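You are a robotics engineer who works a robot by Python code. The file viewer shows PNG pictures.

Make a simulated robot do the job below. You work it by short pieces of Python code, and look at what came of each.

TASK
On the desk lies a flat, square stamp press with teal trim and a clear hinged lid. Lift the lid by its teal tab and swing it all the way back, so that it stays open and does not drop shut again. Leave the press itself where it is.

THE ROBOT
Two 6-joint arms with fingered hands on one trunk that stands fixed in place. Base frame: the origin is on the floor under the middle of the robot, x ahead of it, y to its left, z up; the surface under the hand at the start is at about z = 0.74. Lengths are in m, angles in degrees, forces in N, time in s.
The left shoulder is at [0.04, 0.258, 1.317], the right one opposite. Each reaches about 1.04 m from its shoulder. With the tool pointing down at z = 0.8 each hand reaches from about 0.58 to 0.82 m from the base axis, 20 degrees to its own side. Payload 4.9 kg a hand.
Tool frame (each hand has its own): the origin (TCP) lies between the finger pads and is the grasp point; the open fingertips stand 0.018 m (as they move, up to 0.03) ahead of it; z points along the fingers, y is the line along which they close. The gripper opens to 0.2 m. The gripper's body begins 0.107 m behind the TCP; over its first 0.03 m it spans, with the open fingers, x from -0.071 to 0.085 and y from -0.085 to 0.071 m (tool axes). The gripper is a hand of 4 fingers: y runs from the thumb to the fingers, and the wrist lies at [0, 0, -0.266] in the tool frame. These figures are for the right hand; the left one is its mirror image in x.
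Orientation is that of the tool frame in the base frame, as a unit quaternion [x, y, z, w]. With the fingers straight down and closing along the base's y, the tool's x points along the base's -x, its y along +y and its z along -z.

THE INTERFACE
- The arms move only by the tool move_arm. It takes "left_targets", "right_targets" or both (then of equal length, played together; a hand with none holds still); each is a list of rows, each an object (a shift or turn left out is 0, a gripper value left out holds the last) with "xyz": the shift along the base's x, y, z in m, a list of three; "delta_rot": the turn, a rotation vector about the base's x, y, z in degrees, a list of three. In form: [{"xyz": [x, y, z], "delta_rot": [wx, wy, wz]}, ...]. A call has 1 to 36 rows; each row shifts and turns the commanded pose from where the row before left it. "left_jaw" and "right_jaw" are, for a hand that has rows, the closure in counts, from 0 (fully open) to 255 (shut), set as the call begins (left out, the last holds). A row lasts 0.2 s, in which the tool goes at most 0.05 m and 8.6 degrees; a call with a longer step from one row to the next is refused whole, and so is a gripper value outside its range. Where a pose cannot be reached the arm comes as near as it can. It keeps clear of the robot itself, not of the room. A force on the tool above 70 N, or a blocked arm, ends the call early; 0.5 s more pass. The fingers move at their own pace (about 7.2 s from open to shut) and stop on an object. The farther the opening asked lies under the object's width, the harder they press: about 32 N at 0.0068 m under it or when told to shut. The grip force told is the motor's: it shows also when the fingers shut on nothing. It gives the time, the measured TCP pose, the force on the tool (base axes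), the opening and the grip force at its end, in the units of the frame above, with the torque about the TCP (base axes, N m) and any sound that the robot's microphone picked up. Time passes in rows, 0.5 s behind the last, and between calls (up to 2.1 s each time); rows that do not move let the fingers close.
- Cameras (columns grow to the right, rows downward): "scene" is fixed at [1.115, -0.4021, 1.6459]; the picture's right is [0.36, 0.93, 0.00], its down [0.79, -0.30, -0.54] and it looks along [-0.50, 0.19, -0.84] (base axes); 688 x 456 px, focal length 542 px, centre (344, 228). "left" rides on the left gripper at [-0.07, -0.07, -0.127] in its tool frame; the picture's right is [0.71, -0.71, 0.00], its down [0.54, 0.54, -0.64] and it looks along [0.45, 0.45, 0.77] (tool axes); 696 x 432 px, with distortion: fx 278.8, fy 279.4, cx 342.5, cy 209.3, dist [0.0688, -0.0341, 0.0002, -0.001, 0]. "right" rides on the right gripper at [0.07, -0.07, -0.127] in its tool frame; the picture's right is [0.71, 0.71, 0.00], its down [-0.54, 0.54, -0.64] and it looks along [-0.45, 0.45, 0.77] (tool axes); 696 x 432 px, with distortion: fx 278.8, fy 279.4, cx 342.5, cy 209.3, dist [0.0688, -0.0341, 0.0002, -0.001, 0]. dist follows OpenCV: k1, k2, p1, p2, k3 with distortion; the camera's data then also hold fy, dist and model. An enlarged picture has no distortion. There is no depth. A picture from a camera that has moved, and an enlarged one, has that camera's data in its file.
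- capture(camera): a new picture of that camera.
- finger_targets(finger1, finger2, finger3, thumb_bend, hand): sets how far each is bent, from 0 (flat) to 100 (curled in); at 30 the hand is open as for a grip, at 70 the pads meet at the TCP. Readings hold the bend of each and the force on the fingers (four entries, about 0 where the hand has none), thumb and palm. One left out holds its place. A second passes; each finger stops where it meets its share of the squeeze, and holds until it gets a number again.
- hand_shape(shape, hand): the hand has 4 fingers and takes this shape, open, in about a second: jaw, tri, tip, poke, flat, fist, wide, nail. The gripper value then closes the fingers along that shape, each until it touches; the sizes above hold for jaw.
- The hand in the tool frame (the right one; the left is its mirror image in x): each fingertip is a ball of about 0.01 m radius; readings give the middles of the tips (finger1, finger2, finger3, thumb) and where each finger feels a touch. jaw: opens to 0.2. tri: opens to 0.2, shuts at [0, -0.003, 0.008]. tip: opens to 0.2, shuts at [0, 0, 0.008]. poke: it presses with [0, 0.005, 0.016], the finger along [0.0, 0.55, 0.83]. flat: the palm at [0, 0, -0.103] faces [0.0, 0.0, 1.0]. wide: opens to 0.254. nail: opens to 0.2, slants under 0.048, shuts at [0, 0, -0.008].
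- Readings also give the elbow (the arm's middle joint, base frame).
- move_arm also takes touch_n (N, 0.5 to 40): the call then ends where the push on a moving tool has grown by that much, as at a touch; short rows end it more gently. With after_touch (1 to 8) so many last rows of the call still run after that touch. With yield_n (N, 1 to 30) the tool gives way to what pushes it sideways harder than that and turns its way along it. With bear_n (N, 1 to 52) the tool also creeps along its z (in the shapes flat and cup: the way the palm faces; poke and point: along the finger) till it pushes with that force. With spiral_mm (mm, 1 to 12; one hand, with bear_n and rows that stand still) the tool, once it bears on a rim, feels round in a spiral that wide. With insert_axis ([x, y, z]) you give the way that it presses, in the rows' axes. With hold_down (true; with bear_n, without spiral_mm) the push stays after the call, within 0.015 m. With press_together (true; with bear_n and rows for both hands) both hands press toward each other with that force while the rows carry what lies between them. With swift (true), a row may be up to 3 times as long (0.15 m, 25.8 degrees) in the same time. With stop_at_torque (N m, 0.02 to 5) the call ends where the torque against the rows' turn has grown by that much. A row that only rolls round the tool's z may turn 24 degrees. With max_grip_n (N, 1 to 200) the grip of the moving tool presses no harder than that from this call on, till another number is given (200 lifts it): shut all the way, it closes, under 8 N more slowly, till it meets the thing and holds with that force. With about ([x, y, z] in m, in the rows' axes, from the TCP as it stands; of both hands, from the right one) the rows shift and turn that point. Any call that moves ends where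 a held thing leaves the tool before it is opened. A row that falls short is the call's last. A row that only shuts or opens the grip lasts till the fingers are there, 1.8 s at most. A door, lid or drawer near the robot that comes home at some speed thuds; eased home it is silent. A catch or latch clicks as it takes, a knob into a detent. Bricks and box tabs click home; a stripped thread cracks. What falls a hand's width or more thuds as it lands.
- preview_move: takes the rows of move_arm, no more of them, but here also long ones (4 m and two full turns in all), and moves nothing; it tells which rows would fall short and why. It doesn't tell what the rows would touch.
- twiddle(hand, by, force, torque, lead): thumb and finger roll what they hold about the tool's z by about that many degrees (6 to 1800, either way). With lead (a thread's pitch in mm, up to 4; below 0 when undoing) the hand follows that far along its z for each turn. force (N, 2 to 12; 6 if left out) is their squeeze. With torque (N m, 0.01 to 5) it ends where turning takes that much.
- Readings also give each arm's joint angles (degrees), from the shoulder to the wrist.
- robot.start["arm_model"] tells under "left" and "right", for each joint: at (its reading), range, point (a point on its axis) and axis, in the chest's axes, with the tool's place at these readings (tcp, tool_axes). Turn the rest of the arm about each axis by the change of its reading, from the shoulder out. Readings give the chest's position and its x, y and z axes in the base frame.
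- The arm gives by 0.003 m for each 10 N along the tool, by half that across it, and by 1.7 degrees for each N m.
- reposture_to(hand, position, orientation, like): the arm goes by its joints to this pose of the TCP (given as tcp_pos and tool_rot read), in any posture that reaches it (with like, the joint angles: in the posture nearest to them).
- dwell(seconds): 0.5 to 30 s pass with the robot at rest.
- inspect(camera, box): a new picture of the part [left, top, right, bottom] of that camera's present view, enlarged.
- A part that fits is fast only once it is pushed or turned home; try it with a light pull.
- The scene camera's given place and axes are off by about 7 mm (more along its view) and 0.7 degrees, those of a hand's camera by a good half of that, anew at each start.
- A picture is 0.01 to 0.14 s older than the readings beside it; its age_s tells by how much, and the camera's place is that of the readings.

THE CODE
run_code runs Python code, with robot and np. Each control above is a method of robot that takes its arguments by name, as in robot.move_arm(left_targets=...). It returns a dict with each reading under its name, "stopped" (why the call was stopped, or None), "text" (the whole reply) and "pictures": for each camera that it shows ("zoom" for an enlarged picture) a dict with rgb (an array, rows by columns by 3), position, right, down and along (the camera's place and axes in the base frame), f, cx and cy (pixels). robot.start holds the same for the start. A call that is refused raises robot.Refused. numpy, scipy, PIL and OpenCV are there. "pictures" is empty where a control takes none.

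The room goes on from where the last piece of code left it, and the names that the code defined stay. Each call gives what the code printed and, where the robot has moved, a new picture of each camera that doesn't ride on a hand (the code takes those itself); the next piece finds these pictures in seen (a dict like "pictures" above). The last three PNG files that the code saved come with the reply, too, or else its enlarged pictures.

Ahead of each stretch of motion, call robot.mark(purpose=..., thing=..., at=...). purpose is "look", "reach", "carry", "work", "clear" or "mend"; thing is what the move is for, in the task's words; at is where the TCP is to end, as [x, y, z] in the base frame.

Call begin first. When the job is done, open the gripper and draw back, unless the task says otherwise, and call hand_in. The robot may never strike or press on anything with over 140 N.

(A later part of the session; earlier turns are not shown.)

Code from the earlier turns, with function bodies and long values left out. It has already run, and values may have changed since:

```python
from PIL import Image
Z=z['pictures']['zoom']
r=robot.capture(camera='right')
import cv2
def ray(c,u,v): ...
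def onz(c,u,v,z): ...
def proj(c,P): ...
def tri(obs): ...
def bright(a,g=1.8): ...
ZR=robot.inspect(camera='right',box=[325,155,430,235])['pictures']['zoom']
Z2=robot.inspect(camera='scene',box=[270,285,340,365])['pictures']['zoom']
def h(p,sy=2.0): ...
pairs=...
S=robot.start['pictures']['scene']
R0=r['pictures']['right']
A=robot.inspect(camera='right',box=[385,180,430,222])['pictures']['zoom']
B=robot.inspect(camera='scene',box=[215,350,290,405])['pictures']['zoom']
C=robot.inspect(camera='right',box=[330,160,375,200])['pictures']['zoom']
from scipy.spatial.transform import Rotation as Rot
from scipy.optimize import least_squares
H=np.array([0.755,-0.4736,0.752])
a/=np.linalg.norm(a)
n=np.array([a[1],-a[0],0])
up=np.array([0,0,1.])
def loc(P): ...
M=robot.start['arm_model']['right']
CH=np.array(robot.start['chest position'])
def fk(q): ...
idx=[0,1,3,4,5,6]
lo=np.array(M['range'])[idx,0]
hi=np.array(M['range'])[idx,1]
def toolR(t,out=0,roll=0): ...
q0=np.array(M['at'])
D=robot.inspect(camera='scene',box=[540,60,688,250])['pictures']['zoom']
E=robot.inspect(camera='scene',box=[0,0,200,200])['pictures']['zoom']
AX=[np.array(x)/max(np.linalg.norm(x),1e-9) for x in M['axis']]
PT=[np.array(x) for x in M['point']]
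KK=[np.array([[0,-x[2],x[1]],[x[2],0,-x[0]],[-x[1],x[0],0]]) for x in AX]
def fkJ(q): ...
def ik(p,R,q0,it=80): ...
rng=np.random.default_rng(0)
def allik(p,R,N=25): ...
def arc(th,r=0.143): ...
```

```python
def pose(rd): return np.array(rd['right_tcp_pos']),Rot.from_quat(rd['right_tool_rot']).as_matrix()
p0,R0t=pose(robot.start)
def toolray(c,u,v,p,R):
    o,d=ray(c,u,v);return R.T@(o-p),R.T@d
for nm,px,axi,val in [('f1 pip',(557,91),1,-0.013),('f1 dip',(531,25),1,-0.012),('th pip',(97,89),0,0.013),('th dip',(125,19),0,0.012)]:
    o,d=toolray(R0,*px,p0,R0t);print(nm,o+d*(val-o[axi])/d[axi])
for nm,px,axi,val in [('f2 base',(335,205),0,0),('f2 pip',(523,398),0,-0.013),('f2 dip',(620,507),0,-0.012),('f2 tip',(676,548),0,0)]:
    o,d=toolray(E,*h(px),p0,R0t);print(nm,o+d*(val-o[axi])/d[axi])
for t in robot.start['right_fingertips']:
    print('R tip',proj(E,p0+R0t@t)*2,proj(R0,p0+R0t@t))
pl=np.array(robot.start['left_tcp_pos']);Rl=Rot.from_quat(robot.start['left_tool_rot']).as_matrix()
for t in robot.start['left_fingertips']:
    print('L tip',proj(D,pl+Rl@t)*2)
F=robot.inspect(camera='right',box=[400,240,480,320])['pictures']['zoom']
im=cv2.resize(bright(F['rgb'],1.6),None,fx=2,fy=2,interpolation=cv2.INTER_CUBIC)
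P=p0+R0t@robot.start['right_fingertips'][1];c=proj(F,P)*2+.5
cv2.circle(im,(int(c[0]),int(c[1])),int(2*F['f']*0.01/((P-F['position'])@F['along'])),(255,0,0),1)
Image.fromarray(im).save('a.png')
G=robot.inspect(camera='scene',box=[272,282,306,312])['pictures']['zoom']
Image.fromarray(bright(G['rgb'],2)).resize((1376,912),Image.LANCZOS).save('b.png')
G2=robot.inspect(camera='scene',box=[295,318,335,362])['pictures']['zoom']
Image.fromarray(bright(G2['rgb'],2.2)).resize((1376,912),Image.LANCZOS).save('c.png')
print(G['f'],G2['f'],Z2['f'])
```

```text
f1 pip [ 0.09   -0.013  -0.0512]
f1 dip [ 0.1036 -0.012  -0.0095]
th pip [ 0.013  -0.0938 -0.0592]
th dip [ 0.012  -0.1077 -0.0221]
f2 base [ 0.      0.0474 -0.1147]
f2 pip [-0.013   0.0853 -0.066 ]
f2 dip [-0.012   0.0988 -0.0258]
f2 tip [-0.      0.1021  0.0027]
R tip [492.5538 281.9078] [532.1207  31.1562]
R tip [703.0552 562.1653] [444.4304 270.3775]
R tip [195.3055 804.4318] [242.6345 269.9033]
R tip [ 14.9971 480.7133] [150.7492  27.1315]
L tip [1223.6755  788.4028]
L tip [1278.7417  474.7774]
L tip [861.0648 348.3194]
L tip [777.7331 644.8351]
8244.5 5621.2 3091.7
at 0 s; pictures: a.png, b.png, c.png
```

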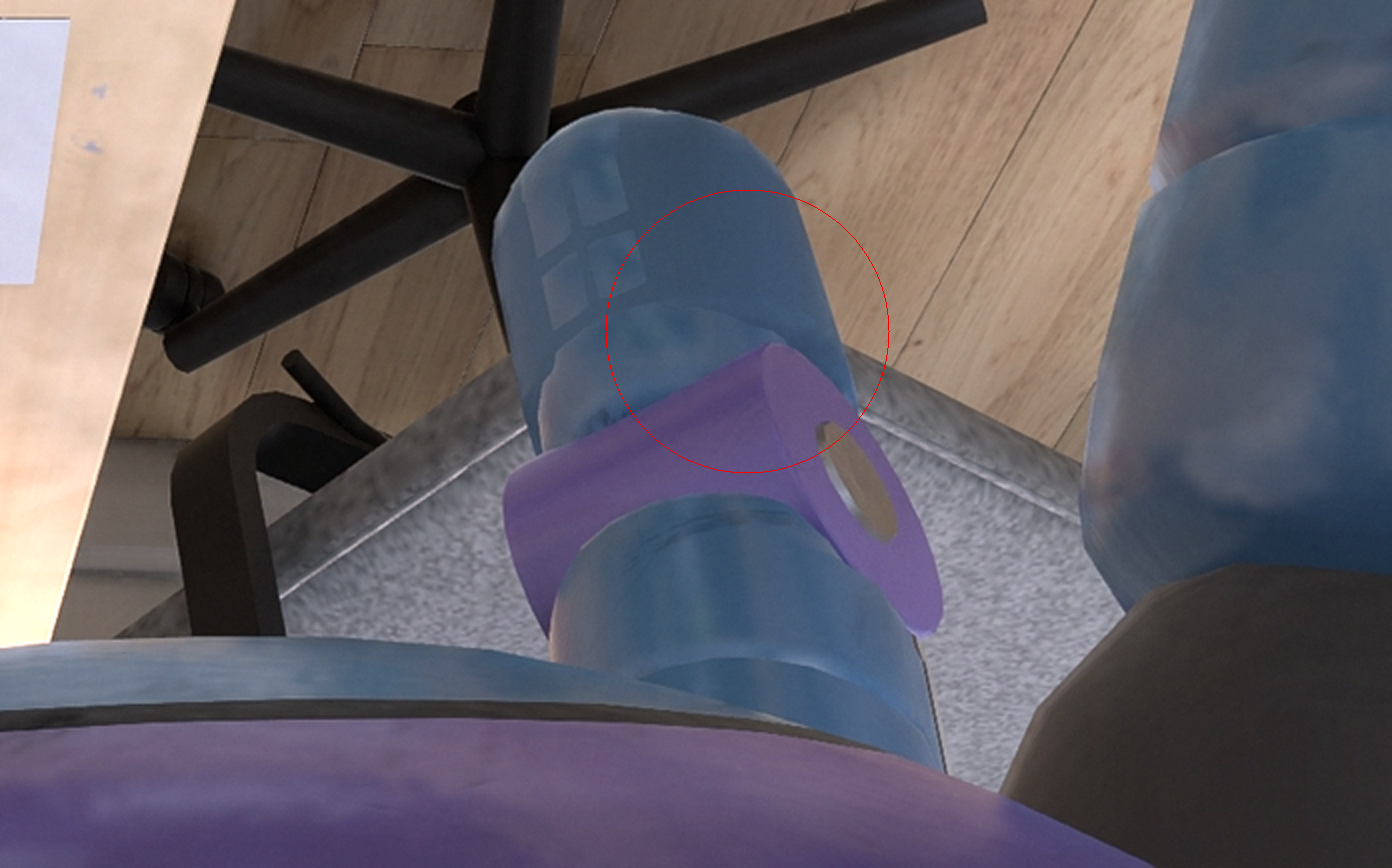

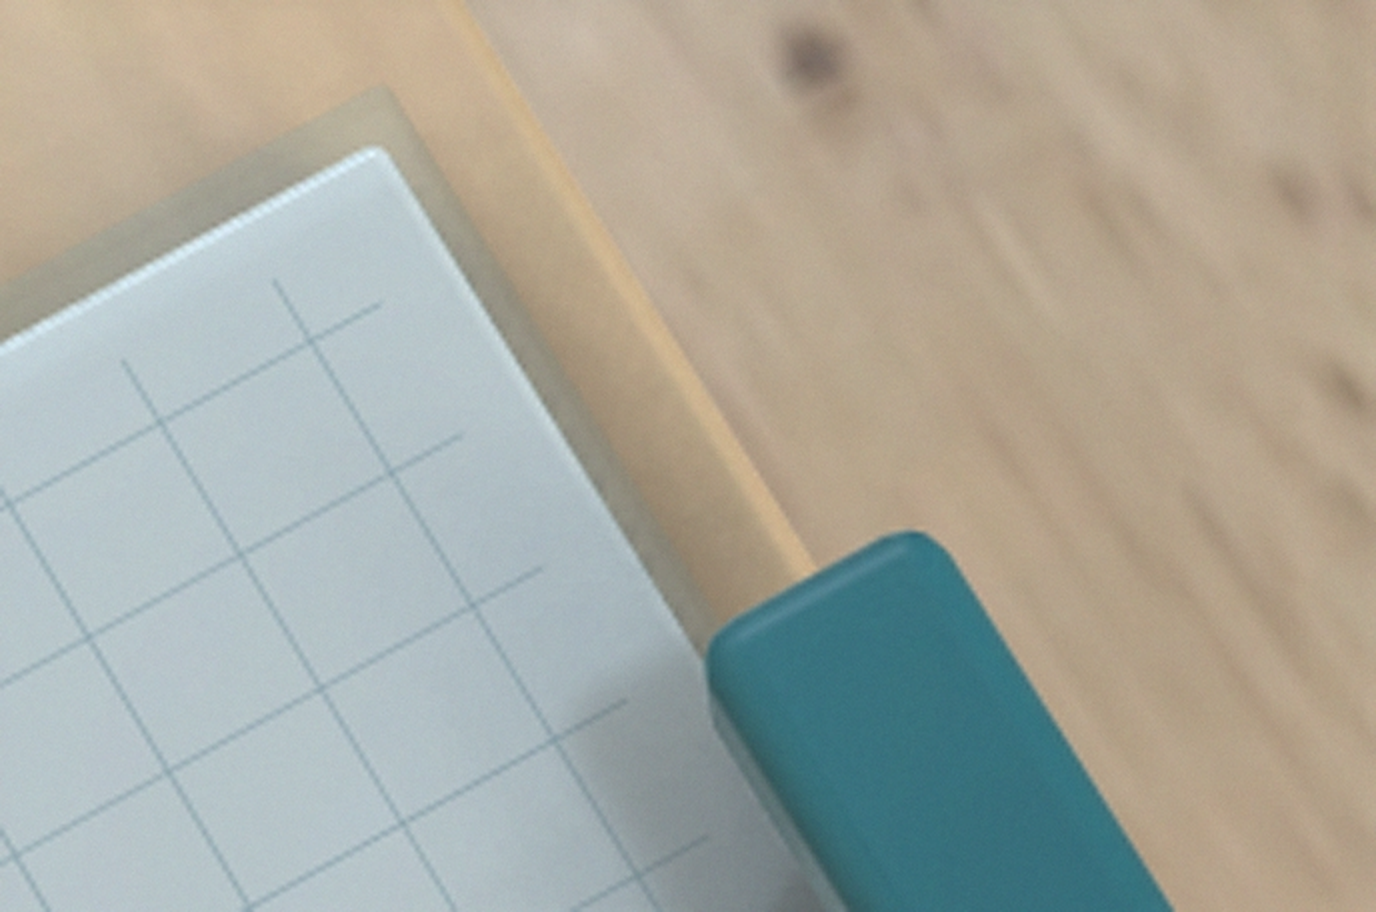

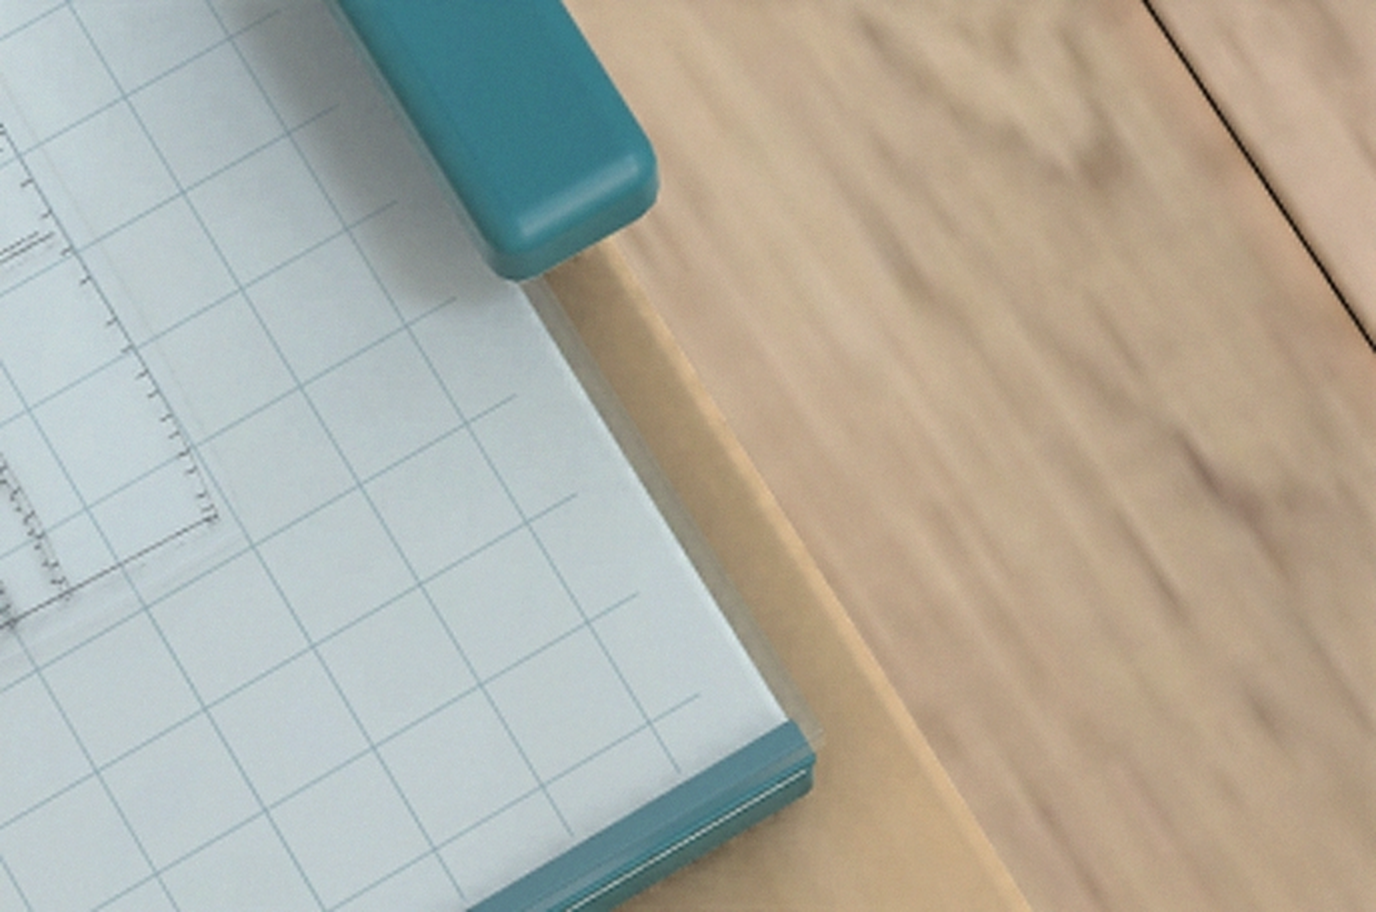

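```python
def ori(az,tilt,rho):
    az,tilt,rho=np.radians([az,tilt,rho]);hd=np.cos(az)*a+np.sin(az)*n;m=-np.sin(az)*a+np.cos(az)*n
    z=np.sin(tilt)*hd-np.cos(tilt)*up;l=-np.cos(tilt)*hd-np.sin(tilt)*up
    x=np.cos(rho)*l-np.sin(rho)*m
    return np.c_[x,np.cross(z,x),z]
FB=np.array([0.06,-0.11]);FP=np.array([[0.06,-0.11],[0.092,-0.058],[0.105,-0.018],[0.11,0.008]])
DIRS=np.array([[1,0,0],[0,1,0],[-1,0,0],[0,-1,0.]])
def fing(r,i):
    L=np.linalg.norm(FP[3]-FB);an=np.arcsin(0.05/L)-np.arcsin((r-0.06)/L)
    Q=(FP-FB)@np.array([[np.cos(an),np.sin(an)],[-np.sin(an),np.cos(an)]])+FB
    return Q[:,:1]*DIRS[i]+Q[:,1:]*np.array([0,0,1.])
def spheres(r,i):
    J=fing(r,i);P=[];Rr=[]
    for k,(r0,r1) in enumerate([(0.014,0.013),(0.012,0.011),(0.0105,0.010)]):
        for s_ in np.linspace(0,1,12): P.append(J[k]+s_*(J[k+1]-J[k]));Rr.append(r0+s_*(r1-r0))
    return np.array(P),np.array(Rr)
def sdbox(P,lo_,hi_):
    c=(np.array(lo_)+hi_)/2;e=(np.array(hi_)-lo_)/2;q=np.abs(P-c)-e
    return np.linalg.norm(np.maximum(q,0),axis=1)+np.minimum(q.max(1),0)
g=dict(Rt=0.148,Rl=0.137,t0=-0.001,t1=0.009,hz=0.012,edge=-0.145)
def lidax(th):
    c,s_=np.cos(np.radians(th)),np.sin(np.radians(th));return -n*c+up*s_,n*s_+up*c
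def clear(p,R,r,th):
    er,et=lidax(th);out={}
    for nm,(P,Rr) in {'U':spheres(r,0),'f2':spheres(r,1),'f3':spheres(r,2),'C':spheres(r,3),'cam':(np.array([[0.075,-0.075,-0.137]]),np.array([0.025])),'palm':(np.array([[0,0,-0.135]]),np.array([0.085]))}.items():
        W=p+P@R.T-H;Lq=W@np.c_[a,er,et];Wq=W@np.c_[a,n,up]
        out[nm]=[round(1000*(x-Rr).min(),1) for x in (sdbox(Lq,[-.031,g['Rt']-.017,g['t0']],[.031,g['Rt'],g['t1']]),sdbox(Lq,[-.076,0,-.002],[.076,g['Rl'],.003]),sdbox(Wq,[-1,g['edge'],-.05],[1,1,-g['hz']]),sdbox(Wq,[-.15,.145,-.02],[-.075,.218,.012]))]
    return out
H=np.array([0.755,-0.4736,0.746])
def poseU(th,rad,off,o,r,aa=0):
    R=ori(*o);er,et=lidax(th);return H+aa*a+rad*er+off*et-R@fing(r,0)[3],R
def poseC(th,rad,off,o,r,aa=0):
    R=ori(*o);er,et=lidax(th);return H+aa*a+rad*er+off*et-R@fing(r,3)[3],R
p,R=poseU(0,0.155,-0.008,(55,58,0),0.04,0.003)
sol=allik(p,R);print(sol,p)
q=[s_ for s_ in sol if s_[5]<0][0]
for f_,th,rad,off,o,r_ in [(poseU,0,0.155,-0.008,(55,58,0),0.04),(poseU,30,0.151,-0.0105,(45,50,10),0.035),(poseU,60,0.146,-0.011,(25,42,27),0.03),(poseU,88,0.141,-0.011,(0,38,45),0.03),
   (poseC,120,0.142,0.019,(0,38,65),0.06),(poseC,142,0.146,0.019,(0,38,80),0.06),(poseC,160,0.151,0.019,(0,38,80),0.06),(poseC,172,0.156,0.015,(0,38,85),0.06),(poseC,180,0.16,0.0,(0,38,85),0.06),(poseC,180,0.16,0.0,(8,40,85),0.06)]:
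    p,R=f_(th,rad,off,o,r_);q,e=ik(p,R,q);c=clear(p,R,r_,th)
    print(th,np.round(q),round(e,4),'U',c['U'],'C',c['C'],{k:min(v) for k,v in c.items() if k not in 'UC'})
print('chair',onz(R0,425,255,0.08))
```

```text
[array([ 16.5128,  -9.5382,   0.    ,  70.4315, -43.5589, -62.0488,
        -6.7391]), array([ 16.5127,  -9.5371,   0.    ,  70.4295, 102.9566,  62.0387,
       139.7846])] [ 0.7335 -0.3258  0.7807]
0 [ 16. -10.   0.  71. -43. -62.  -7.] 0.0 U [np.float64(-0.1), np.float64(9.0), np.float64(0.8), np.float64(299.2)] C [np.float64(13.5), np.float64(12.9), np.float64(27.9), np.float64(255.7)] {'f2': np.float64(15.3), 'f3': np.float64(42.0), 'cam': np.float64(79.9), 'palm': np.float64(54.3)}
30 [ 15.  -3.   0.  87. -12. -72. -21.] 0.0 U [np.float64(-0.0), np.float64(6.4), np.float64(68.4), np.float64(285.9)] C [np.float64(10.8), np.float64(16.1), np.float64(90.2), np.float64(248.2)] {'f2': np.float64(12.3), 'f3': np.float64(36.2), 'cam': np.float64(97.5), 'palm': np.float64(51.6)}
60 [ 19.  16.   0.  91.  29. -82. -25.] 0.0 U [np.float64(0.0), np.float64(2.7), np.float64(122.9), np.float64(253.2)] C [np.float64(9.6), np.float64(15.6), np.float64(131.7), np.float64(220.7)] {'f2': np.float64(11.1), 'f3': np.float64(24.8), 'cam': np.float64(89.1), 'palm': np.float64(47.1)}
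88 [ 27.  30.   0.  77.  63. -82. -40.] 0.0 U [np.float64(-0.0), np.float64(-0.2), np.float64(142.5), np.float64(209.2)] C [np.float64(12.4), np.float64(18.5), np.float64(142.5), np.float64(177.0)] {'f2': np.float64(11.3), 'f3': np.float64(19.3), 'cam': np.float64(85.2), 'palm': np.float64(46.0)}
120 [ 36.  30.   0.  61.  63. -78. -31.] 0.0 U [np.float64(49.5), np.float64(47.0), np.float64(133.3), np.float64(196.6)] C [np.float64(-3.3), np.float64(6.7), np.float64(115.5), np.float64(128.7)] {'f2': np.float64(58.5), 'f3': np.float64(51.1), 'cam': np.float64(86.8), 'palm': np.float64(55.9)}
142 [ 44.  31.   0.  41.  64. -70. -31.] 0.0 U [np.float64(41.6), np.float64(35.4), np.float64(106.9), np.float64(160.8)] C [np.float64(-5.2), np.float64(7.1), np.float64(76.9), np.float64(87.4)] {'f2': np.float64(54.1), 'f3': np.float64(57.3), 'cam': np.float64(89.9), 'palm': np.float64(56.1)}
160 [ 55.  30.   0.  18.  63. -59. -48.] 0.0 U [np.float64(38.0), np.float64(20.9), np.float64(65.8), np.float64(128.9)] C [np.float64(-3.5), np.float64(8.9), np.float64(35.8), np.float64(55.3)] {'f2': np.float64(50.3), 'f3': np.float64(57.8), 'cam': np.float64(85.3), 'palm': np.float64(55.3)}
172 [ 50.  29.   0.  23.  63. -57. -43.] 0.0128 U [np.float64(35.2), np.float64(15.3), np.float64(42.4), np.float64(114.1)] C [np.float64(-1.2), np.float64(10.5), np.float64(8.9), np.float64(36.4)] {'f2': np.float64(53.1), 'f3': np.float64(48.9), 'cam': np.float64(82.6), 'palm': np.float64(58.8)}
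180 [ 59.  29.   0.   6.  63. -49. -54.] 0.016 U [np.float64(40.0), np.float64(21.6), np.float64(35.6), np.float64(108.5)] C [np.float64(2.0), np.float64(13.0), np.float64(2.0), np.float64(31.3)] {'f2': np.float64(64.9), 'f3': np.float64(42.0), 'cam': np.float64(88.1), 'palm': np.float64(63.1)}
180 [ 54.  29.   0.  15.  60. -48. -42.] 0.0081 U [np.float64(39.1), np.float64(23.1), np.float64(37.1), np.float64(113.0)] C [np.float64(1.6), np.float64(12.3), np.float64(2.0), np.float64(29.1)] {'f2': np.float64(70.7), 'f3': np.float64(43.8), 'cam': np.float64(82.0), 'palm': np.float64(60.7)}
chair [1.5487 0.2661 0.08  ]
at 0 s; pictures: none, as the robot has not moved
```

```python
pS,RS=poseU(0,0.155,-0.008,(55,58,0),0.04,0.003)
qS=sol[0] if sol[0][5]<0 else sol[1]
for off in [(-0.07,0.11),(-0.07,0.15),(-0.05,0.2)]:
    pp=pS+off[0]*n+off[1]*up;qp,e=ik(pp,RS,qS);print(pp,np.round(qp),e)
    for s_ in np.linspace(0,1,9):
        p,R=fk(q0+(qp-q0)*s_);d=(pp-p0)/np.linalg.norm(pp-p0)
        print('  ',p,R[:,2],round(np.linalg.norm(np.cross(p-p0,d)),3),round(min((p+R@fing(0.11,i)[3])[2] for i in range(4)),3))
pp=pS-0.07*n+0.13*up
pv=robot.preview_move(right_targets=[{'xyz':(pp-p0).tolist(),'delta_rot':Rot.from_matrix(RS@R0t.T).as_rotvec(degrees=True).tolist()}])
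print(pv['text'])
```

```text
[ 0.7201 -0.2571  0.8907] [ 15. -21.   0.  85. -45. -72. -17.] 6.833562329637062e-07
   [ 0.487  -0.5542  1.1064] [ 0.      0.0001 -1.    ] 0.001 1.098
   [ 0.5659 -0.5204  1.0692] [ 0.3485  0.2799 -0.8946] 0.042 1.023
   [ 0.6427 -0.4922  1.0661] [ 0.662   0.433  -0.6118] 0.092 0.992
   [ 0.7045 -0.4842  1.0782] [ 0.8835  0.3906 -0.2585] 0.146 0.981
   [ 0.7443 -0.4929  1.079 ] [0.9861 0.164  0.0256] 0.183 0.977
   [ 0.7623 -0.497   1.0502] [ 0.9787 -0.1578  0.1316] 0.191 0.95
   [ 0.7629 -0.4687  0.9932] [ 0.8931 -0.4488  0.0291] 0.166 0.89
   [ 0.7492 -0.3885  0.9296] [ 0.7634 -0.6049 -0.2266] 0.105 0.823
   [ 0.7201 -0.2571  0.8907] [ 0.6101 -0.589  -0.5299] 0.0 0.793
[ 0.7201 -0.2571  0.9307] [ 16. -23.   0.  89. -43. -75. -20.] 1.0881670131924032e-05
   [ 0.487  -0.5542  1.1064] [ 0.      0.0001 -1.    ] 0.001 1.098
   [ 0.5663 -0.5147  1.0698] [ 0.3521  0.2885 -0.8904] 0.039 1.023
   [ 0.644  -0.4806  1.0715] [ 0.6673  0.4484 -0.5947] 0.085 0.995
   [ 0.7061 -0.4691  1.0917] [ 0.8864  0.4048 -0.2244] 0.14 0.993
   [ 0.7454 -0.4778  1.1015] [0.9831 0.1683 0.072 ] 0.18 0.999
   [ 0.7626 -0.4848  1.0803] [ 0.9697 -0.1669  0.1783] 0.188 0.98
   [ 0.7626 -0.4608  1.0284] [ 0.8823 -0.4664  0.0637] 0.163 0.926
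   [ 0.749  -0.3847  0.9676] [ 0.7562 -0.6196 -0.2105] 0.102 0.861
   [ 0.7201 -0.2571  0.9307] [ 0.6101 -0.589  -0.5299] 0.0 0.833
[ 0.7239 -0.2768  0.9807] [ 19. -21.   0.  94. -37. -80. -25.] 4.311921983964008e-08
   [ 0.487  -0.5542  1.1064] [ 0.      0.0001 -1.    ] 0.001 1.098
   [ 0.5683 -0.5081  1.0744] [ 0.3608  0.2981 -0.8837] 0.033 1.027
   [ 0.6478 -0.4688  1.0865] [ 0.6796  0.464  -0.5682] 0.076 1.007
   [ 0.71   -0.4568  1.1206] [ 0.8931  0.4151 -0.1733] 0.136 1.02
   [ 0.7475 -0.4703  1.1432] [0.977  0.1622 0.1384] 0.182 1.041
   [ 0.7628 -0.4856  1.1304] [ 0.9514 -0.191   0.2417] 0.192 1.032
   [ 0.7624 -0.4699  1.0814] [ 0.8603 -0.4984  0.1073] 0.165 0.98
   [ 0.7503 -0.4002  1.0199] [ 0.7418 -0.6424 -0.1924] 0.101 0.913
   [ 0.7239 -0.2768  0.9807] [ 0.6101 -0.589  -0.5299] 0.0 0.883
right hand would fall short: row 1 (row 1: joint 2 at its end (1 is at the shoulder); short by 0.274 m and 38.0 degrees; no clear posture reaches the last pose from here; it does with the tool turned by [21.0, 22.0, 0.0] degrees about the base axes)
right fingertips at the last pose, as now bent (base frame): [[0.683, -0.222, 0.814], [0.8, -0.184, 0.907], [0.766, -0.303, 0.999], [0.648, -0.342, 0.907]]
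at 0 s; pictures: scene
```

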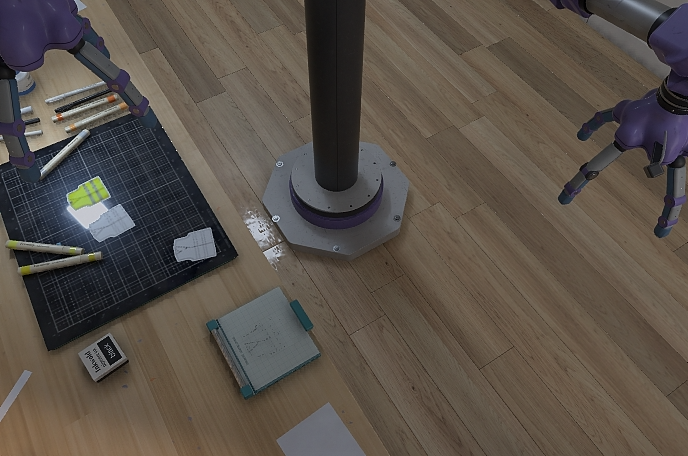

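```python
def prev(p,R):
    return robot.preview_move(right_targets=[{'xyz':(p-p0).tolist(),'delta_rot':Rot.from_matrix(R@R0t.T).as_rotvec(degrees=True).tolist()}])['text'].split('\n')[0]
for o in [(55,58,0),(45,58,0),(40,55,0)]:
    p,R=poseU(0,0.155,-0.008,o,0.04,0.003)
    for off in [(0,0),(-0.02,0),(-0.04,0.12)]:
        pp=p+off[0]*n+off[1]*up;qp,e=ik(pp,R,qS);d=(pp-p0)/np.linalg.norm(pp-p0)
        dev=max(np.linalg.norm(np.cross(fk(q0+(qp-q0)*s_)[0]-p0,d)) for s_ in np.linspace(0,1,21))
        print(o,off,np.round(qp),round(dev,3),prev(pp,R)[60:])
    print(clear(p,R,0.04,0))
```

```text
(55, 58, 0) (0, 0) [ 17. -10.   0.  70. -44. -62.  -7.] 0.214  end (1 is at the shoulder); short by 0.288 m and 37.0 degrees; no clear posture reaches the last pose from here; it does with the tool turned by [3.0, 12.0, -9.0] degrees about the base axes)
(55, 58, 0) (-0.02, 0) [ 16. -12.   0.  70. -46. -63.  -6.] 0.213 d (1 is at the shoulder); short by 0.298 m and 38.0 degrees; no clear posture reaches the last pose from here; it does with the tool turned by [3.0, 12.0, -9.0] degrees about the base axes)
(55, 58, 0) (-0.04, 0.12) [ 16. -17.   0.  87. -40. -73. -18.] 0.195 d (1 is at the shoulder); short by 0.26 m and 37.0 degrees; no clear posture reaches the last pose from here; it does with the tool turned by [7.0, 23.0, -18.0] degrees about the base axes)
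{'U': [np.float64(-0.1), np.float64(9.0), np.float64(0.8), np.float64(300.0)], 'f2': [np.float64(17.0), np.float64(22.9), np.float64(31.0), np.float64(319.7)], 'f3': [np.float64(42.0), np.float64(46.8), np.float64(61.8), np.float64(278.3)], 'C': [np.float64(13.5), np.float64(12.9), np.float64(27.9), np.float64(256.3)], 'cam': [np.float64(120.9), np.float64(100.0), np.float64(79.9), np.float64(355.2)], 'palm': [np.float64(53.7), np.float64(62.9), np.float64(68.5), np.float64(314.6)]}
(45, 58, 0) (0, 0) [ 12.  -7.   0.  77. -36. -53. -21.] 0.187  end (1 is at the shoulder); short by 0.279 m and 35.0 degrees; another posture of the arm reaches the last pose)
(45, 58, 0) (-0.02, 0) [ 12.  -9.   0.  77. -39. -53. -21.] 0.185  end (1 is at the shoulder); short by 0.288 m and 35.0 degrees; no clear posture reaches the last pose from here; it does with the tool turned by [8.0, 12.0, 0.0] degrees about the base axes)
(45, 58, 0) (-0.04, 0.12) [ 12. -15.   0.  93. -31. -66. -33.] 0.175 d (1 is at the shoulder); short by 0.248 m and 34.0 degrees; no clear posture reaches the last pose from here; it does with the tool turned by [11.0, 6.0, 9.0] degrees about the base axes)
{'U': [np.float64(-0.1), np.float64(9.0), np.float64(0.8), np.float64(300.0)], 'f2': [np.float64(20.5), np.float64(28.8), np.float64(34.5), np.float64(326.2)], 'f3': [np.float64(41.2), np.float64(46.8), np.float64(61.8), np.float64(284.7)], 'C': [np.float64(15.6), np.float64(12.9), np.float64(27.9), np.float64(255.1)], 'cam': [np.float64(116.9), np.float64(88.4), np.float64(58.5), np.float64(328.6)], 'palm': [np.float64(49.5), np.float64(54.6), np.float64(61.2), np.float64(302.6)]}
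(40, 55, 0) (0, 0) [ 12.  -5.   0.  79. -25. -53. -32.] 0.189  end (1 is at the shoulder); short by 0.271 m and 32.0 degrees; another posture of the arm reaches the last pose)
(40, 55, 0) (-0.02, 0) [ 11.  -7.   0.  80. -28. -53. -31.] 0.186  end (1 is at the shoulder); short by 0.281 m and 33.0 degrees; another posture of the arm reaches the last pose)
(40, 55, 0) (-0.04, 0.12) [ 12. -12.   0.  95. -20. -69. -40.] 0.184 d (1 is at the shoulder); short by 0.242 m and 32.0 degrees; no clear posture reaches the last pose from here; it does with the tool turned by [7.0, 13.0, 0.0] degrees about the base axes)
{'U': [np.float64(-0.1), np.float64(9.0), np.float64(0.8), np.float64(300.0)], 'f2': [np.float64(21.7), np.float64(30.3), np.float64(35.0), np.float64(328.6)], 'f3': [np.float64(39.4), np.float64(44.5), np.float64(59.5), np.float64(286.7)], 'C': [np.float64(16.6), np.float64(11.8), np.float64(26.8), np.float64(254.3)], 'cam': [np.float64(114.8), np.float64(83.9), np.float64(53.5), np.float64(313.7)], 'palm': [np.float64(47.8), np.float64(51.8), np.float64(59.7), np.float64(293.4)]}
at 0 s; pictures: scene
```

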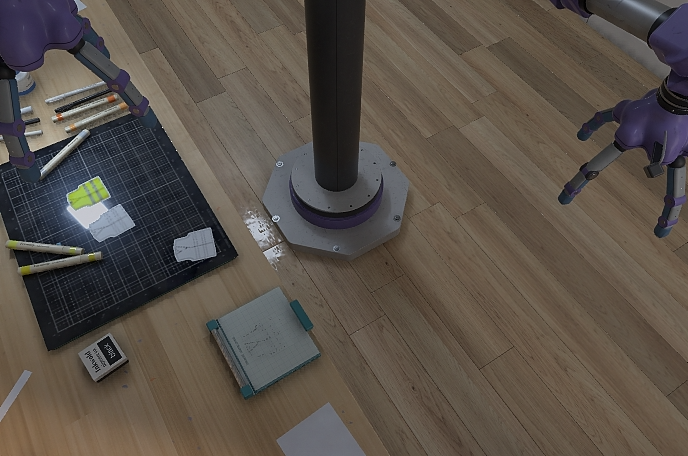

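```python
pS,RS=poseU(0,0.155,-0.008,(40,55,8),0.04,0.003)
print({k:[float(x) for x in v] for k,v in clear(pS,RS,0.04,0).items()})
J=fing(0.04,0);d=RS@(J[3]-J[2]);print('distal',d@a,d@n,d@up)
for o in [(27,50,8),(22,48,8),(30,42,8)]:
    R=ori(*o);pp=pS-0.015*n+0.14*up;qp,e=ik(pp,R,qS);d=(pp-p0)/np.linalg.norm(pp-p0)
    path=[fk(q0+(qp-q0)*s_) for s_ in np.linspace(0,1,21)]
    print(o,pp,np.round(qp),round(max(np.linalg.norm(np.cross(x[0]-p0,d)) for x in path),3),min((x[0]+x[1]@fing(0.11,i)[3])[2] for x in path for i in range(4)),prev(pp,R)[100:])
```

```text
{'U': [-0.1, 9.0, 0.8, 300.0], 'f2': [19.3, 27.8, 35.4, 322.2], 'f3': [39.8, 43.9, 58.9, 276.3], 'C': [15.6, 6.9, 21.9, 250.9], 'cam': [116.0, 85.4, 52.4, 320.8], 'palm': [46.7, 49.1, 57.3, 289.4]}
distal 0.018792798695295525 0.017497268490972863 -0.006455719367576896
(27, 50, 8) [ 0.7308 -0.3155  0.92  ] [ 13.   0.   0. 100.   9. -77. -44.] 0.212 0.8313689637079499  m and 25.0 degrees; another posture of the arm reaches the last pose)
(22, 48, 8) [ 0.7308 -0.3155  0.92  ] [ 14.   3.   0. 101.  17. -80. -48.] 0.222 0.8336526987448055  m and 23.0 degrees; another posture of the arm reaches the last pose)
(30, 42, 8) [ 0.7308 -0.3155  0.92  ] [ 19.  -0.   0.  97.  14. -90. -38.] 0.245 0.8411229440872907  m and 22.0 degrees; another posture of the arm reaches the last pose)
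at 0 s; pictures: scene
```

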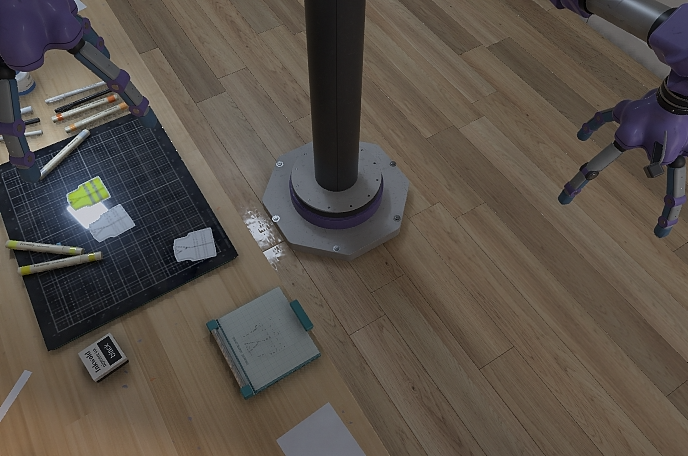

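```python
oP=(32,55,3);RP=ori(*oP);pp=pS-0.015*n+0.14*up;qp,e=ik(pp,RP,qS);d=(pp-p0)/np.linalg.norm(pp-p0)
path=[fk(q0+(qp-q0)*s_) for s_ in np.linspace(0,1,21)]
print(np.round(qp),max(np.linalg.norm(np.cross(x[0]-p0,d)) for x in path))
robot.mark(purpose='reach',thing='teal tab of the stamp press lid',at=pp.tolist())
def show(rd): print('\n'.join(x for x in rd['text'].split('\n') if not x.startswith(('left_','chest'))))
try:
    rd1=robot.reposture_to(hand='right',position=pp.tolist(),orientation=Rot.from_matrix(RP).as_quat().tolist(),like=qp.tolist())
    show(rd1)
    R1=robot.capture(camera='right')['pictures']['right'];Image.fromarray(R1['rgb']).resize((1392,864),Image.LANCZOS).save('r.png')
except robot.Refused as ex: print('refused',ex)
```

```text
[ 11.  -4.   0. 100.  -4. -70. -46.] 0.19065154353540237
t: 7.8
right_tcp_pos: [0.7307, -0.3161, 0.919]
right_tool_rot: [0.184, 0.866, -0.072, 0.459]
right_wrist_force: [-0.4, 0.5, 0.7]
right_torque: [0.01, 0.0, -0.03]
right_width: 0.1997
right_finger_force: 0.1
right_shape: jaw
right_bend: [30.0, 30.0, 30.0, 30.0]
right_finger forces: [0.1, 0.1, 0.0, 0.0, 0.1, 0.0]
right_fingertips: [[0.1085, -0.0008, 0.0086], [0.0, 0.1091, 0.0077], [-0.109, -0.0001, 0.0078], [0.0004, -0.1105, 0.008]]
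right_joint angles: [11.2, -3.6, 0.0, 100.0, -4.1, -69.5, -45.7]
right_elbow: [0.1422, -0.2351, 0.9553]
at 8 s; pictures: scene, r.png
```

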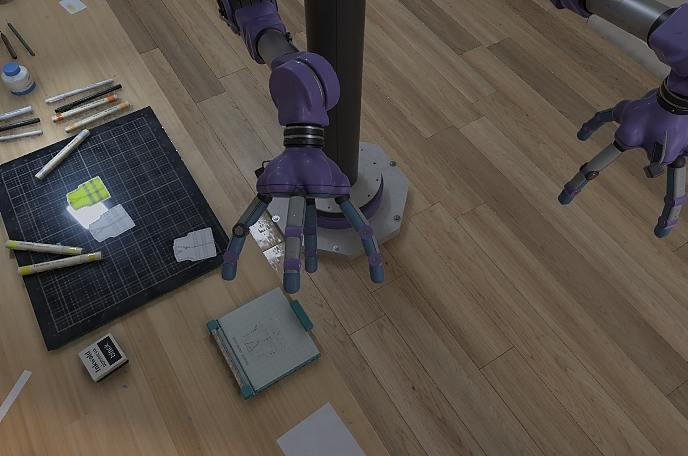

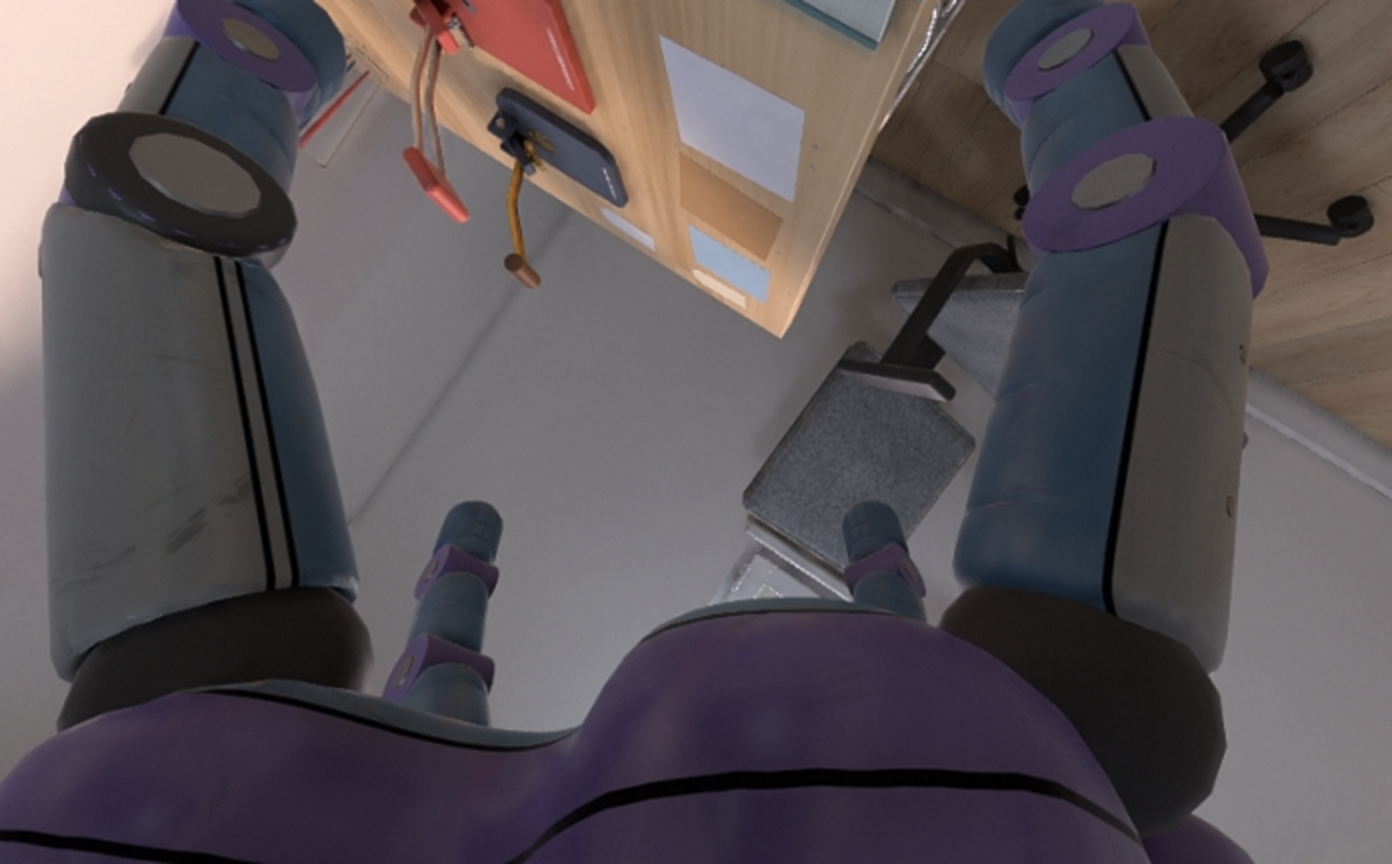

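```python
def zoom(cam,box,fn,gain=1.5):
    c=robot.inspect(camera=cam,box=box)['pictures']['zoom']
    Image.fromarray(cv2.resize(bright(c['rgb'],gain),None,fx=2,fy=2,interpolation=cv2.INTER_CUBIC)).save(fn);return c
K1=zoom('right',[320,0,490,110],'a.png',1.4)
K2=zoom('scene',[205,225,395,345],'b.png',1.8)
K3=zoom('scene',[260,340,400,456],'c.png',1.8)
p1,R1t=pose(rd1)
for t in rd1['right_fingertips']: print(proj(K2,p1+R1t@t)*2+.5)
```

```text
[786.0496 316.0724]
[1255.1896  370.701 ]
[659.3162 441.3004]
[212.6642 366.3151]
at 8 s; pictures: a.png, b.png, c.png
```

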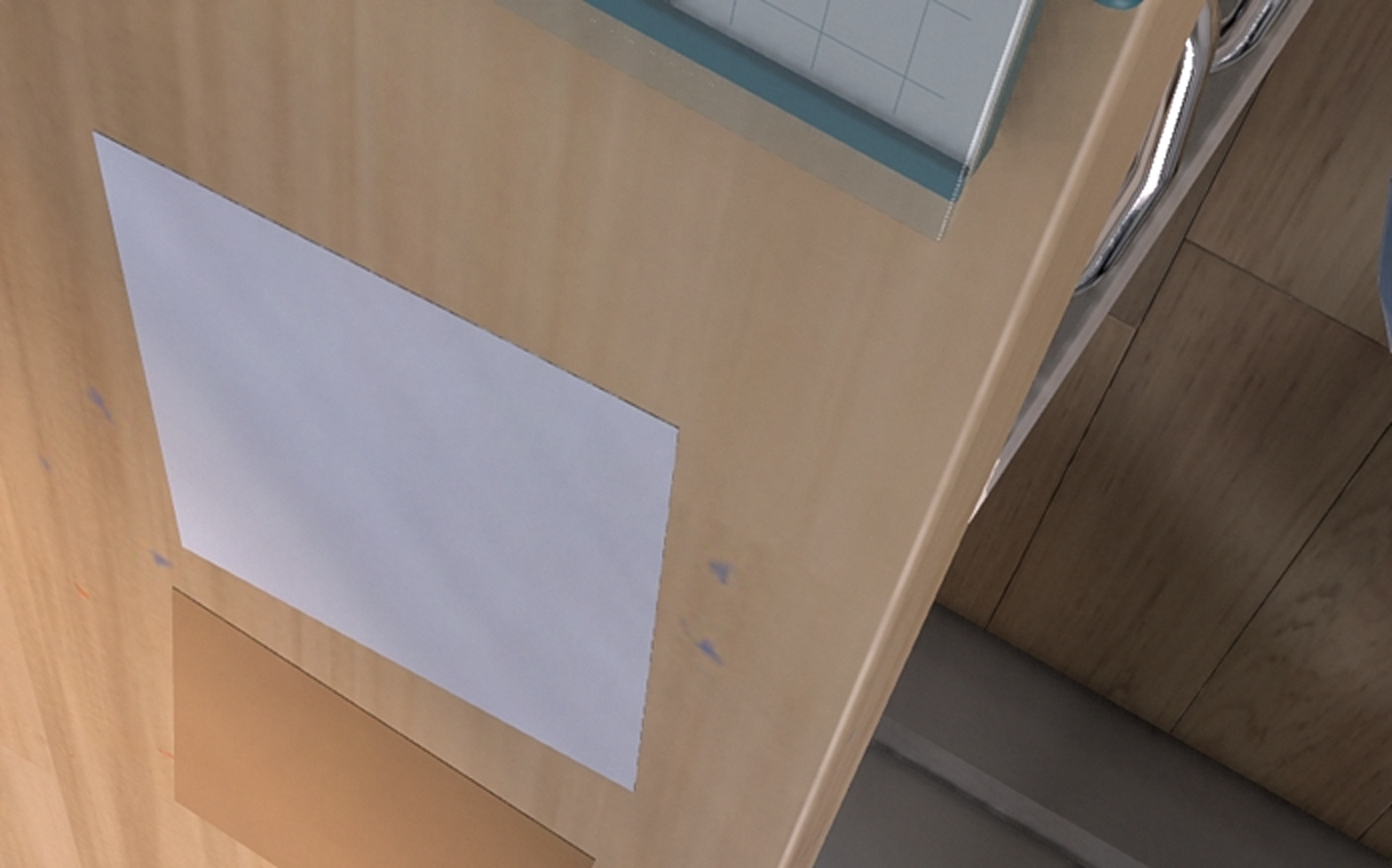

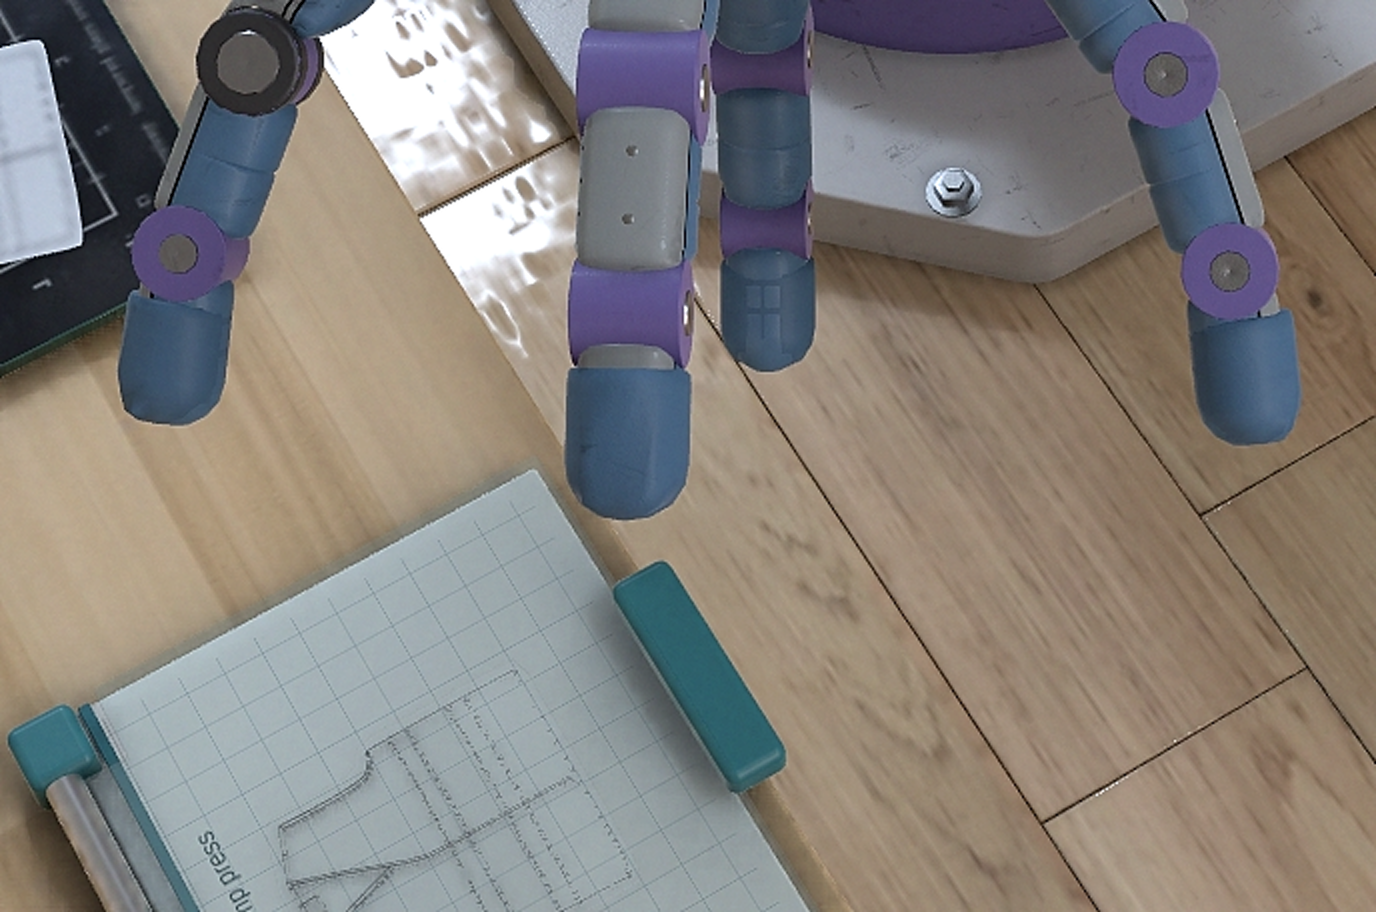

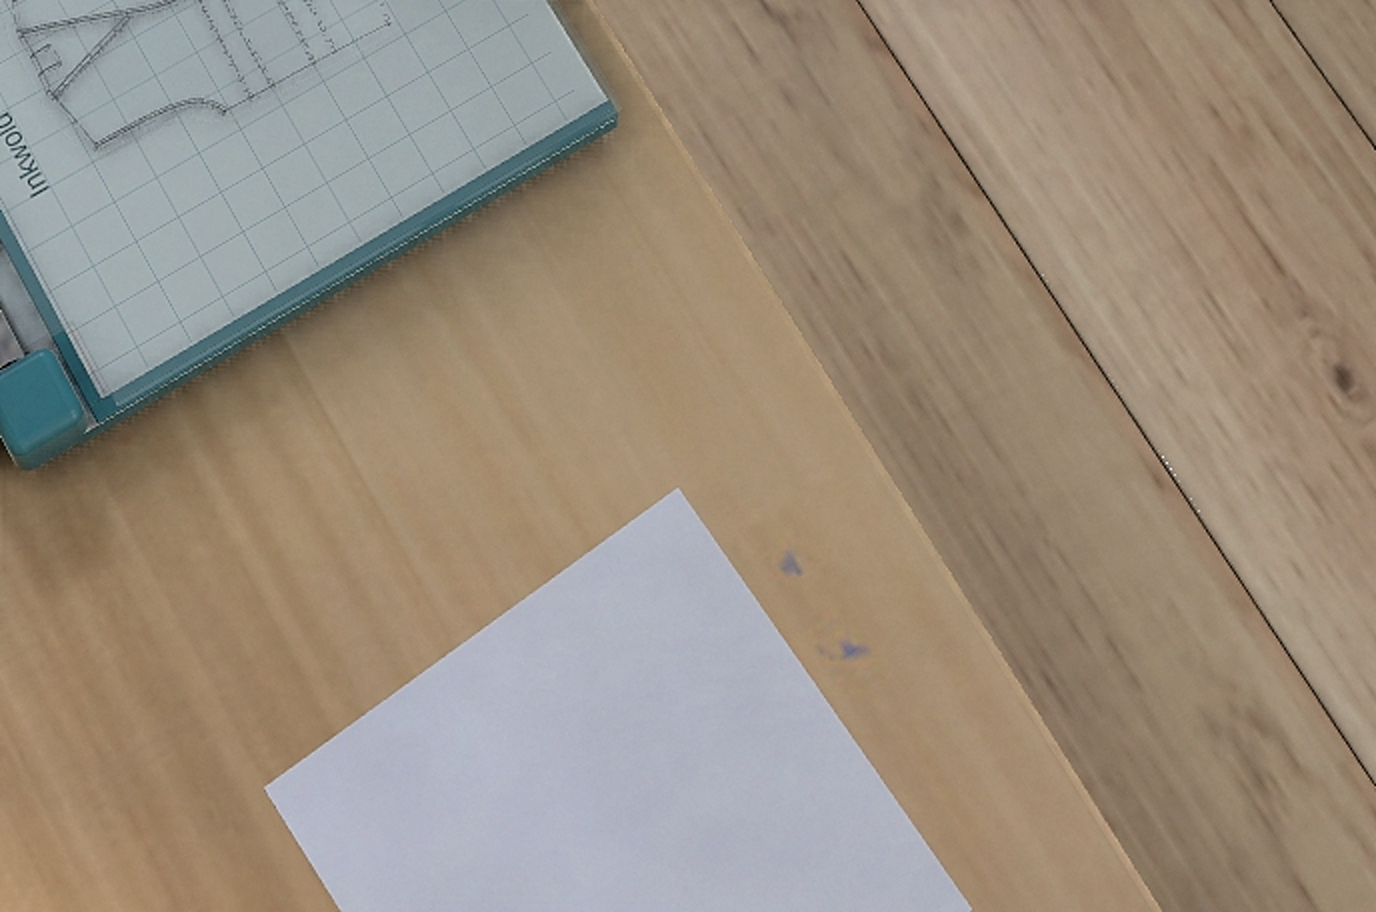

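```python
def corr(c,x):
    B_=np.c_[c['right'],c['down'],c['along']];B2=B_@Rot.from_rotvec(x[3:]).as_matrix()
    d={k:v for k,v in c.items() if k!='rgb'};d.update(position=c['position']+B_@x[:3],right=B2[:,0],down=B2[:,1],along=B2[:,2]);return d
def isS(c): return abs(c['position'][2]-1.6459)<1e-3
def cc(c,x=None):
    x=XC if x is None else x
    return corr(c,x[:6] if isS(c) else x[6:12])
T=np.array(rd1['right_fingertips']);TL=np.array(robot.start['left_fingertips'])
known=[(K2,h(px),p1+R1t@T[i],.001) for i,px in enumerate([(768,326),(1248,392),(627,462),(172,373)])]
known+=[(E,h((672,545)),p0+R0t@T[1],.0015),(E,h((135,785)),p0+R0t@T[2],.0015)]
known+=[(D,h(px),pl+Rl@TL[i],.0015) for i,px in [(0,(1247,818)),(2,(872,358)),(3,(784,662))]]
known+=[(F,h((648,255)),p0+R0t@T[1],.001),(R1,h((472,530)),p1+R1t@T[2],.001),(R1,h((290,45)),p1+R1t@T[3],.002),(R1,h((1040,48)),p1+R1t@T[0],.002)]
ties={'pA':('desk',[(K1,(679,429)),(K3,(679,488)),(F,(69,19))]),'pB':('desk',[(K1,(93,131)),(K3,(264,788))]),'s1':('desk',[(K1,(720,571)),(K3,(791,564)),(F,(98,91))]),
's2':('desk',[(K1,(708,649)),(K3,(850,650)),(F,(91,148))]),'pC':('desk',[(K1,(635,791)),(F,(34,284))]),
's3':('desk',[(C,(220,460)),(Z,(277,554))]),'s4':('desk',[(C,(345,790)),(B,(150,342))]),
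'g1':('plate',[(K1,(904,77)),(G2,(648,722)),(A,(455,775))]),'g2':('plate',[(K1,(820,33)),(G2,(543,783))]),'g0':('plate',[(G,(311,341)),(A,(660,64))]),
'lidc':('',[(K1,(940,240)),(G2,(826,738))]),'v1':('',[(A,(441,181)),(Z2,(359,338))]),'v2':('',[(A,(323,616)),(G2,(217,517))]),'v4':('',[(ZR,(522,546.5)),(B,(724,140))]),'v3':('',[(C,(958,639)),(Z,(551,431))]),
'Ink':('',[(ZR,(451,581)),(B,(605,240))])}
names=list(ties)
def res1(c,px,P):
    o,d=ray(c,*px);v=P-o;v=v-d*(v@d);return np.array([v@c['right'],v@c['down']])
def bundle():
    names=list(ties)
    def f(x):
        out=[x[:3]/np.array([.005,.005,.009]),x[3:6]/np.radians(.5),x[6:9]/.004,x[9:12]/np.radians(.35)]
        for c,px,P,sg in known: out.append(res1(cc(c,x),px,P)/sg)
        for j,k in enumerate(names):
            P=x[14+3*j:17+3*j]
            for c,px in ties[k][1]: out.append(res1(cc(c,x),h(px),P)/.0005)
            if ties[k][0]: out.append([(P[2]-x[12 if ties[k][0]=='desk' else 13])/.0003])
        return np.concatenate(out)
    x0=np.r_[np.zeros(12),.735,.74,np.concatenate([tri([(c,*h(px)) for c,px in ties[k][1]])[0] for k in names])]
    s=least_squares(f,x0,x_scale=.001,loss='soft_l1');sd=np.sqrt(np.diag(np.linalg.inv(s.jac.T@s.jac)))
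    print('cost',s.cost,'max',np.abs(s.fun).max());print(s.x[:3],np.degrees(s.x[3:6]),s.x[6:9],np.degrees(s.x[9:12]),s.x[12:14],sd[12:14])
    for j,k in enumerate(names): print(k,s.x[14+3*j:17+3*j],sd[14+3*j:17+3*j])
    return s
sb=bundle();XC=sb.x[:14];print(np.round(sb.fun[12:12+2*len(known)],1))
```

```text
cost 56.77618299919286 max 21.86283477960738
[-0.0012 -0.0029  0.0208] [-0.0685  0.2941 -0.6994] [ 0.0032  0.0033 -0.0044] [-0.4039  0.4373 -0.0524] [0.7384 0.747 ] [0.0013 0.0014]
pA [ 0.8807 -0.3313  0.7384] [0.0011 0.0007 0.0013]
pB [ 0.9071 -0.4278  0.7384] [0.0012 0.0008 0.0013]
s1 [ 0.9029 -0.3152  0.7383] [0.0011 0.0007 0.0013]
s2 [ 0.9229 -0.3097  0.7384] [0.0011 0.0007 0.0013]
pC [ 0.9767 -0.3047  0.7384] [0.0015 0.0008 0.0013]
s3 [ 0.7323 -0.506   0.7384] [0.0012 0.0009 0.0013]
s4 [ 0.7692 -0.4835  0.7384] [0.0011 0.0008 0.0013]
g1 [ 0.7963 -0.3292  0.7469] [0.0011 0.0007 0.0014]
g2 [ 0.7988 -0.3389  0.747 ] [0.001  0.0007 0.0014]
g0 [ 0.6756 -0.3564  0.7473] [0.0017 0.0008 0.0014]
lidc [ 0.8049 -0.3167  0.7519] [0.001  0.0007 0.0014]
v1 [ 0.7088 -0.3672  0.7462] [0.0011 0.0008 0.0014]
v2 [ 0.7681 -0.3567  0.7466] [0.001  0.0008 0.0013]
v4 [ 0.7724 -0.4237  0.7472] [0.0011 0.0008 0.0014]
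v3 [ 0.728  -0.4305  0.7467] [0.0011 0.0008 0.0014]
Ink [ 0.7804 -0.4372  0.7535] [0.0011 0.0008 0.0014]
[-1.3  0.2 -1.1 -0.1  0.5 -0.3  0.2  0.2  0.3 -0.3  1.1  0.3 -0.4 -1.3
  1.3  0.2  1.5 -0.4  0.3 -0.4 -0.2  0.  -0.7  0.1 -0.6  0.4]
at 8 s; pictures: none, as the robot has not moved
```

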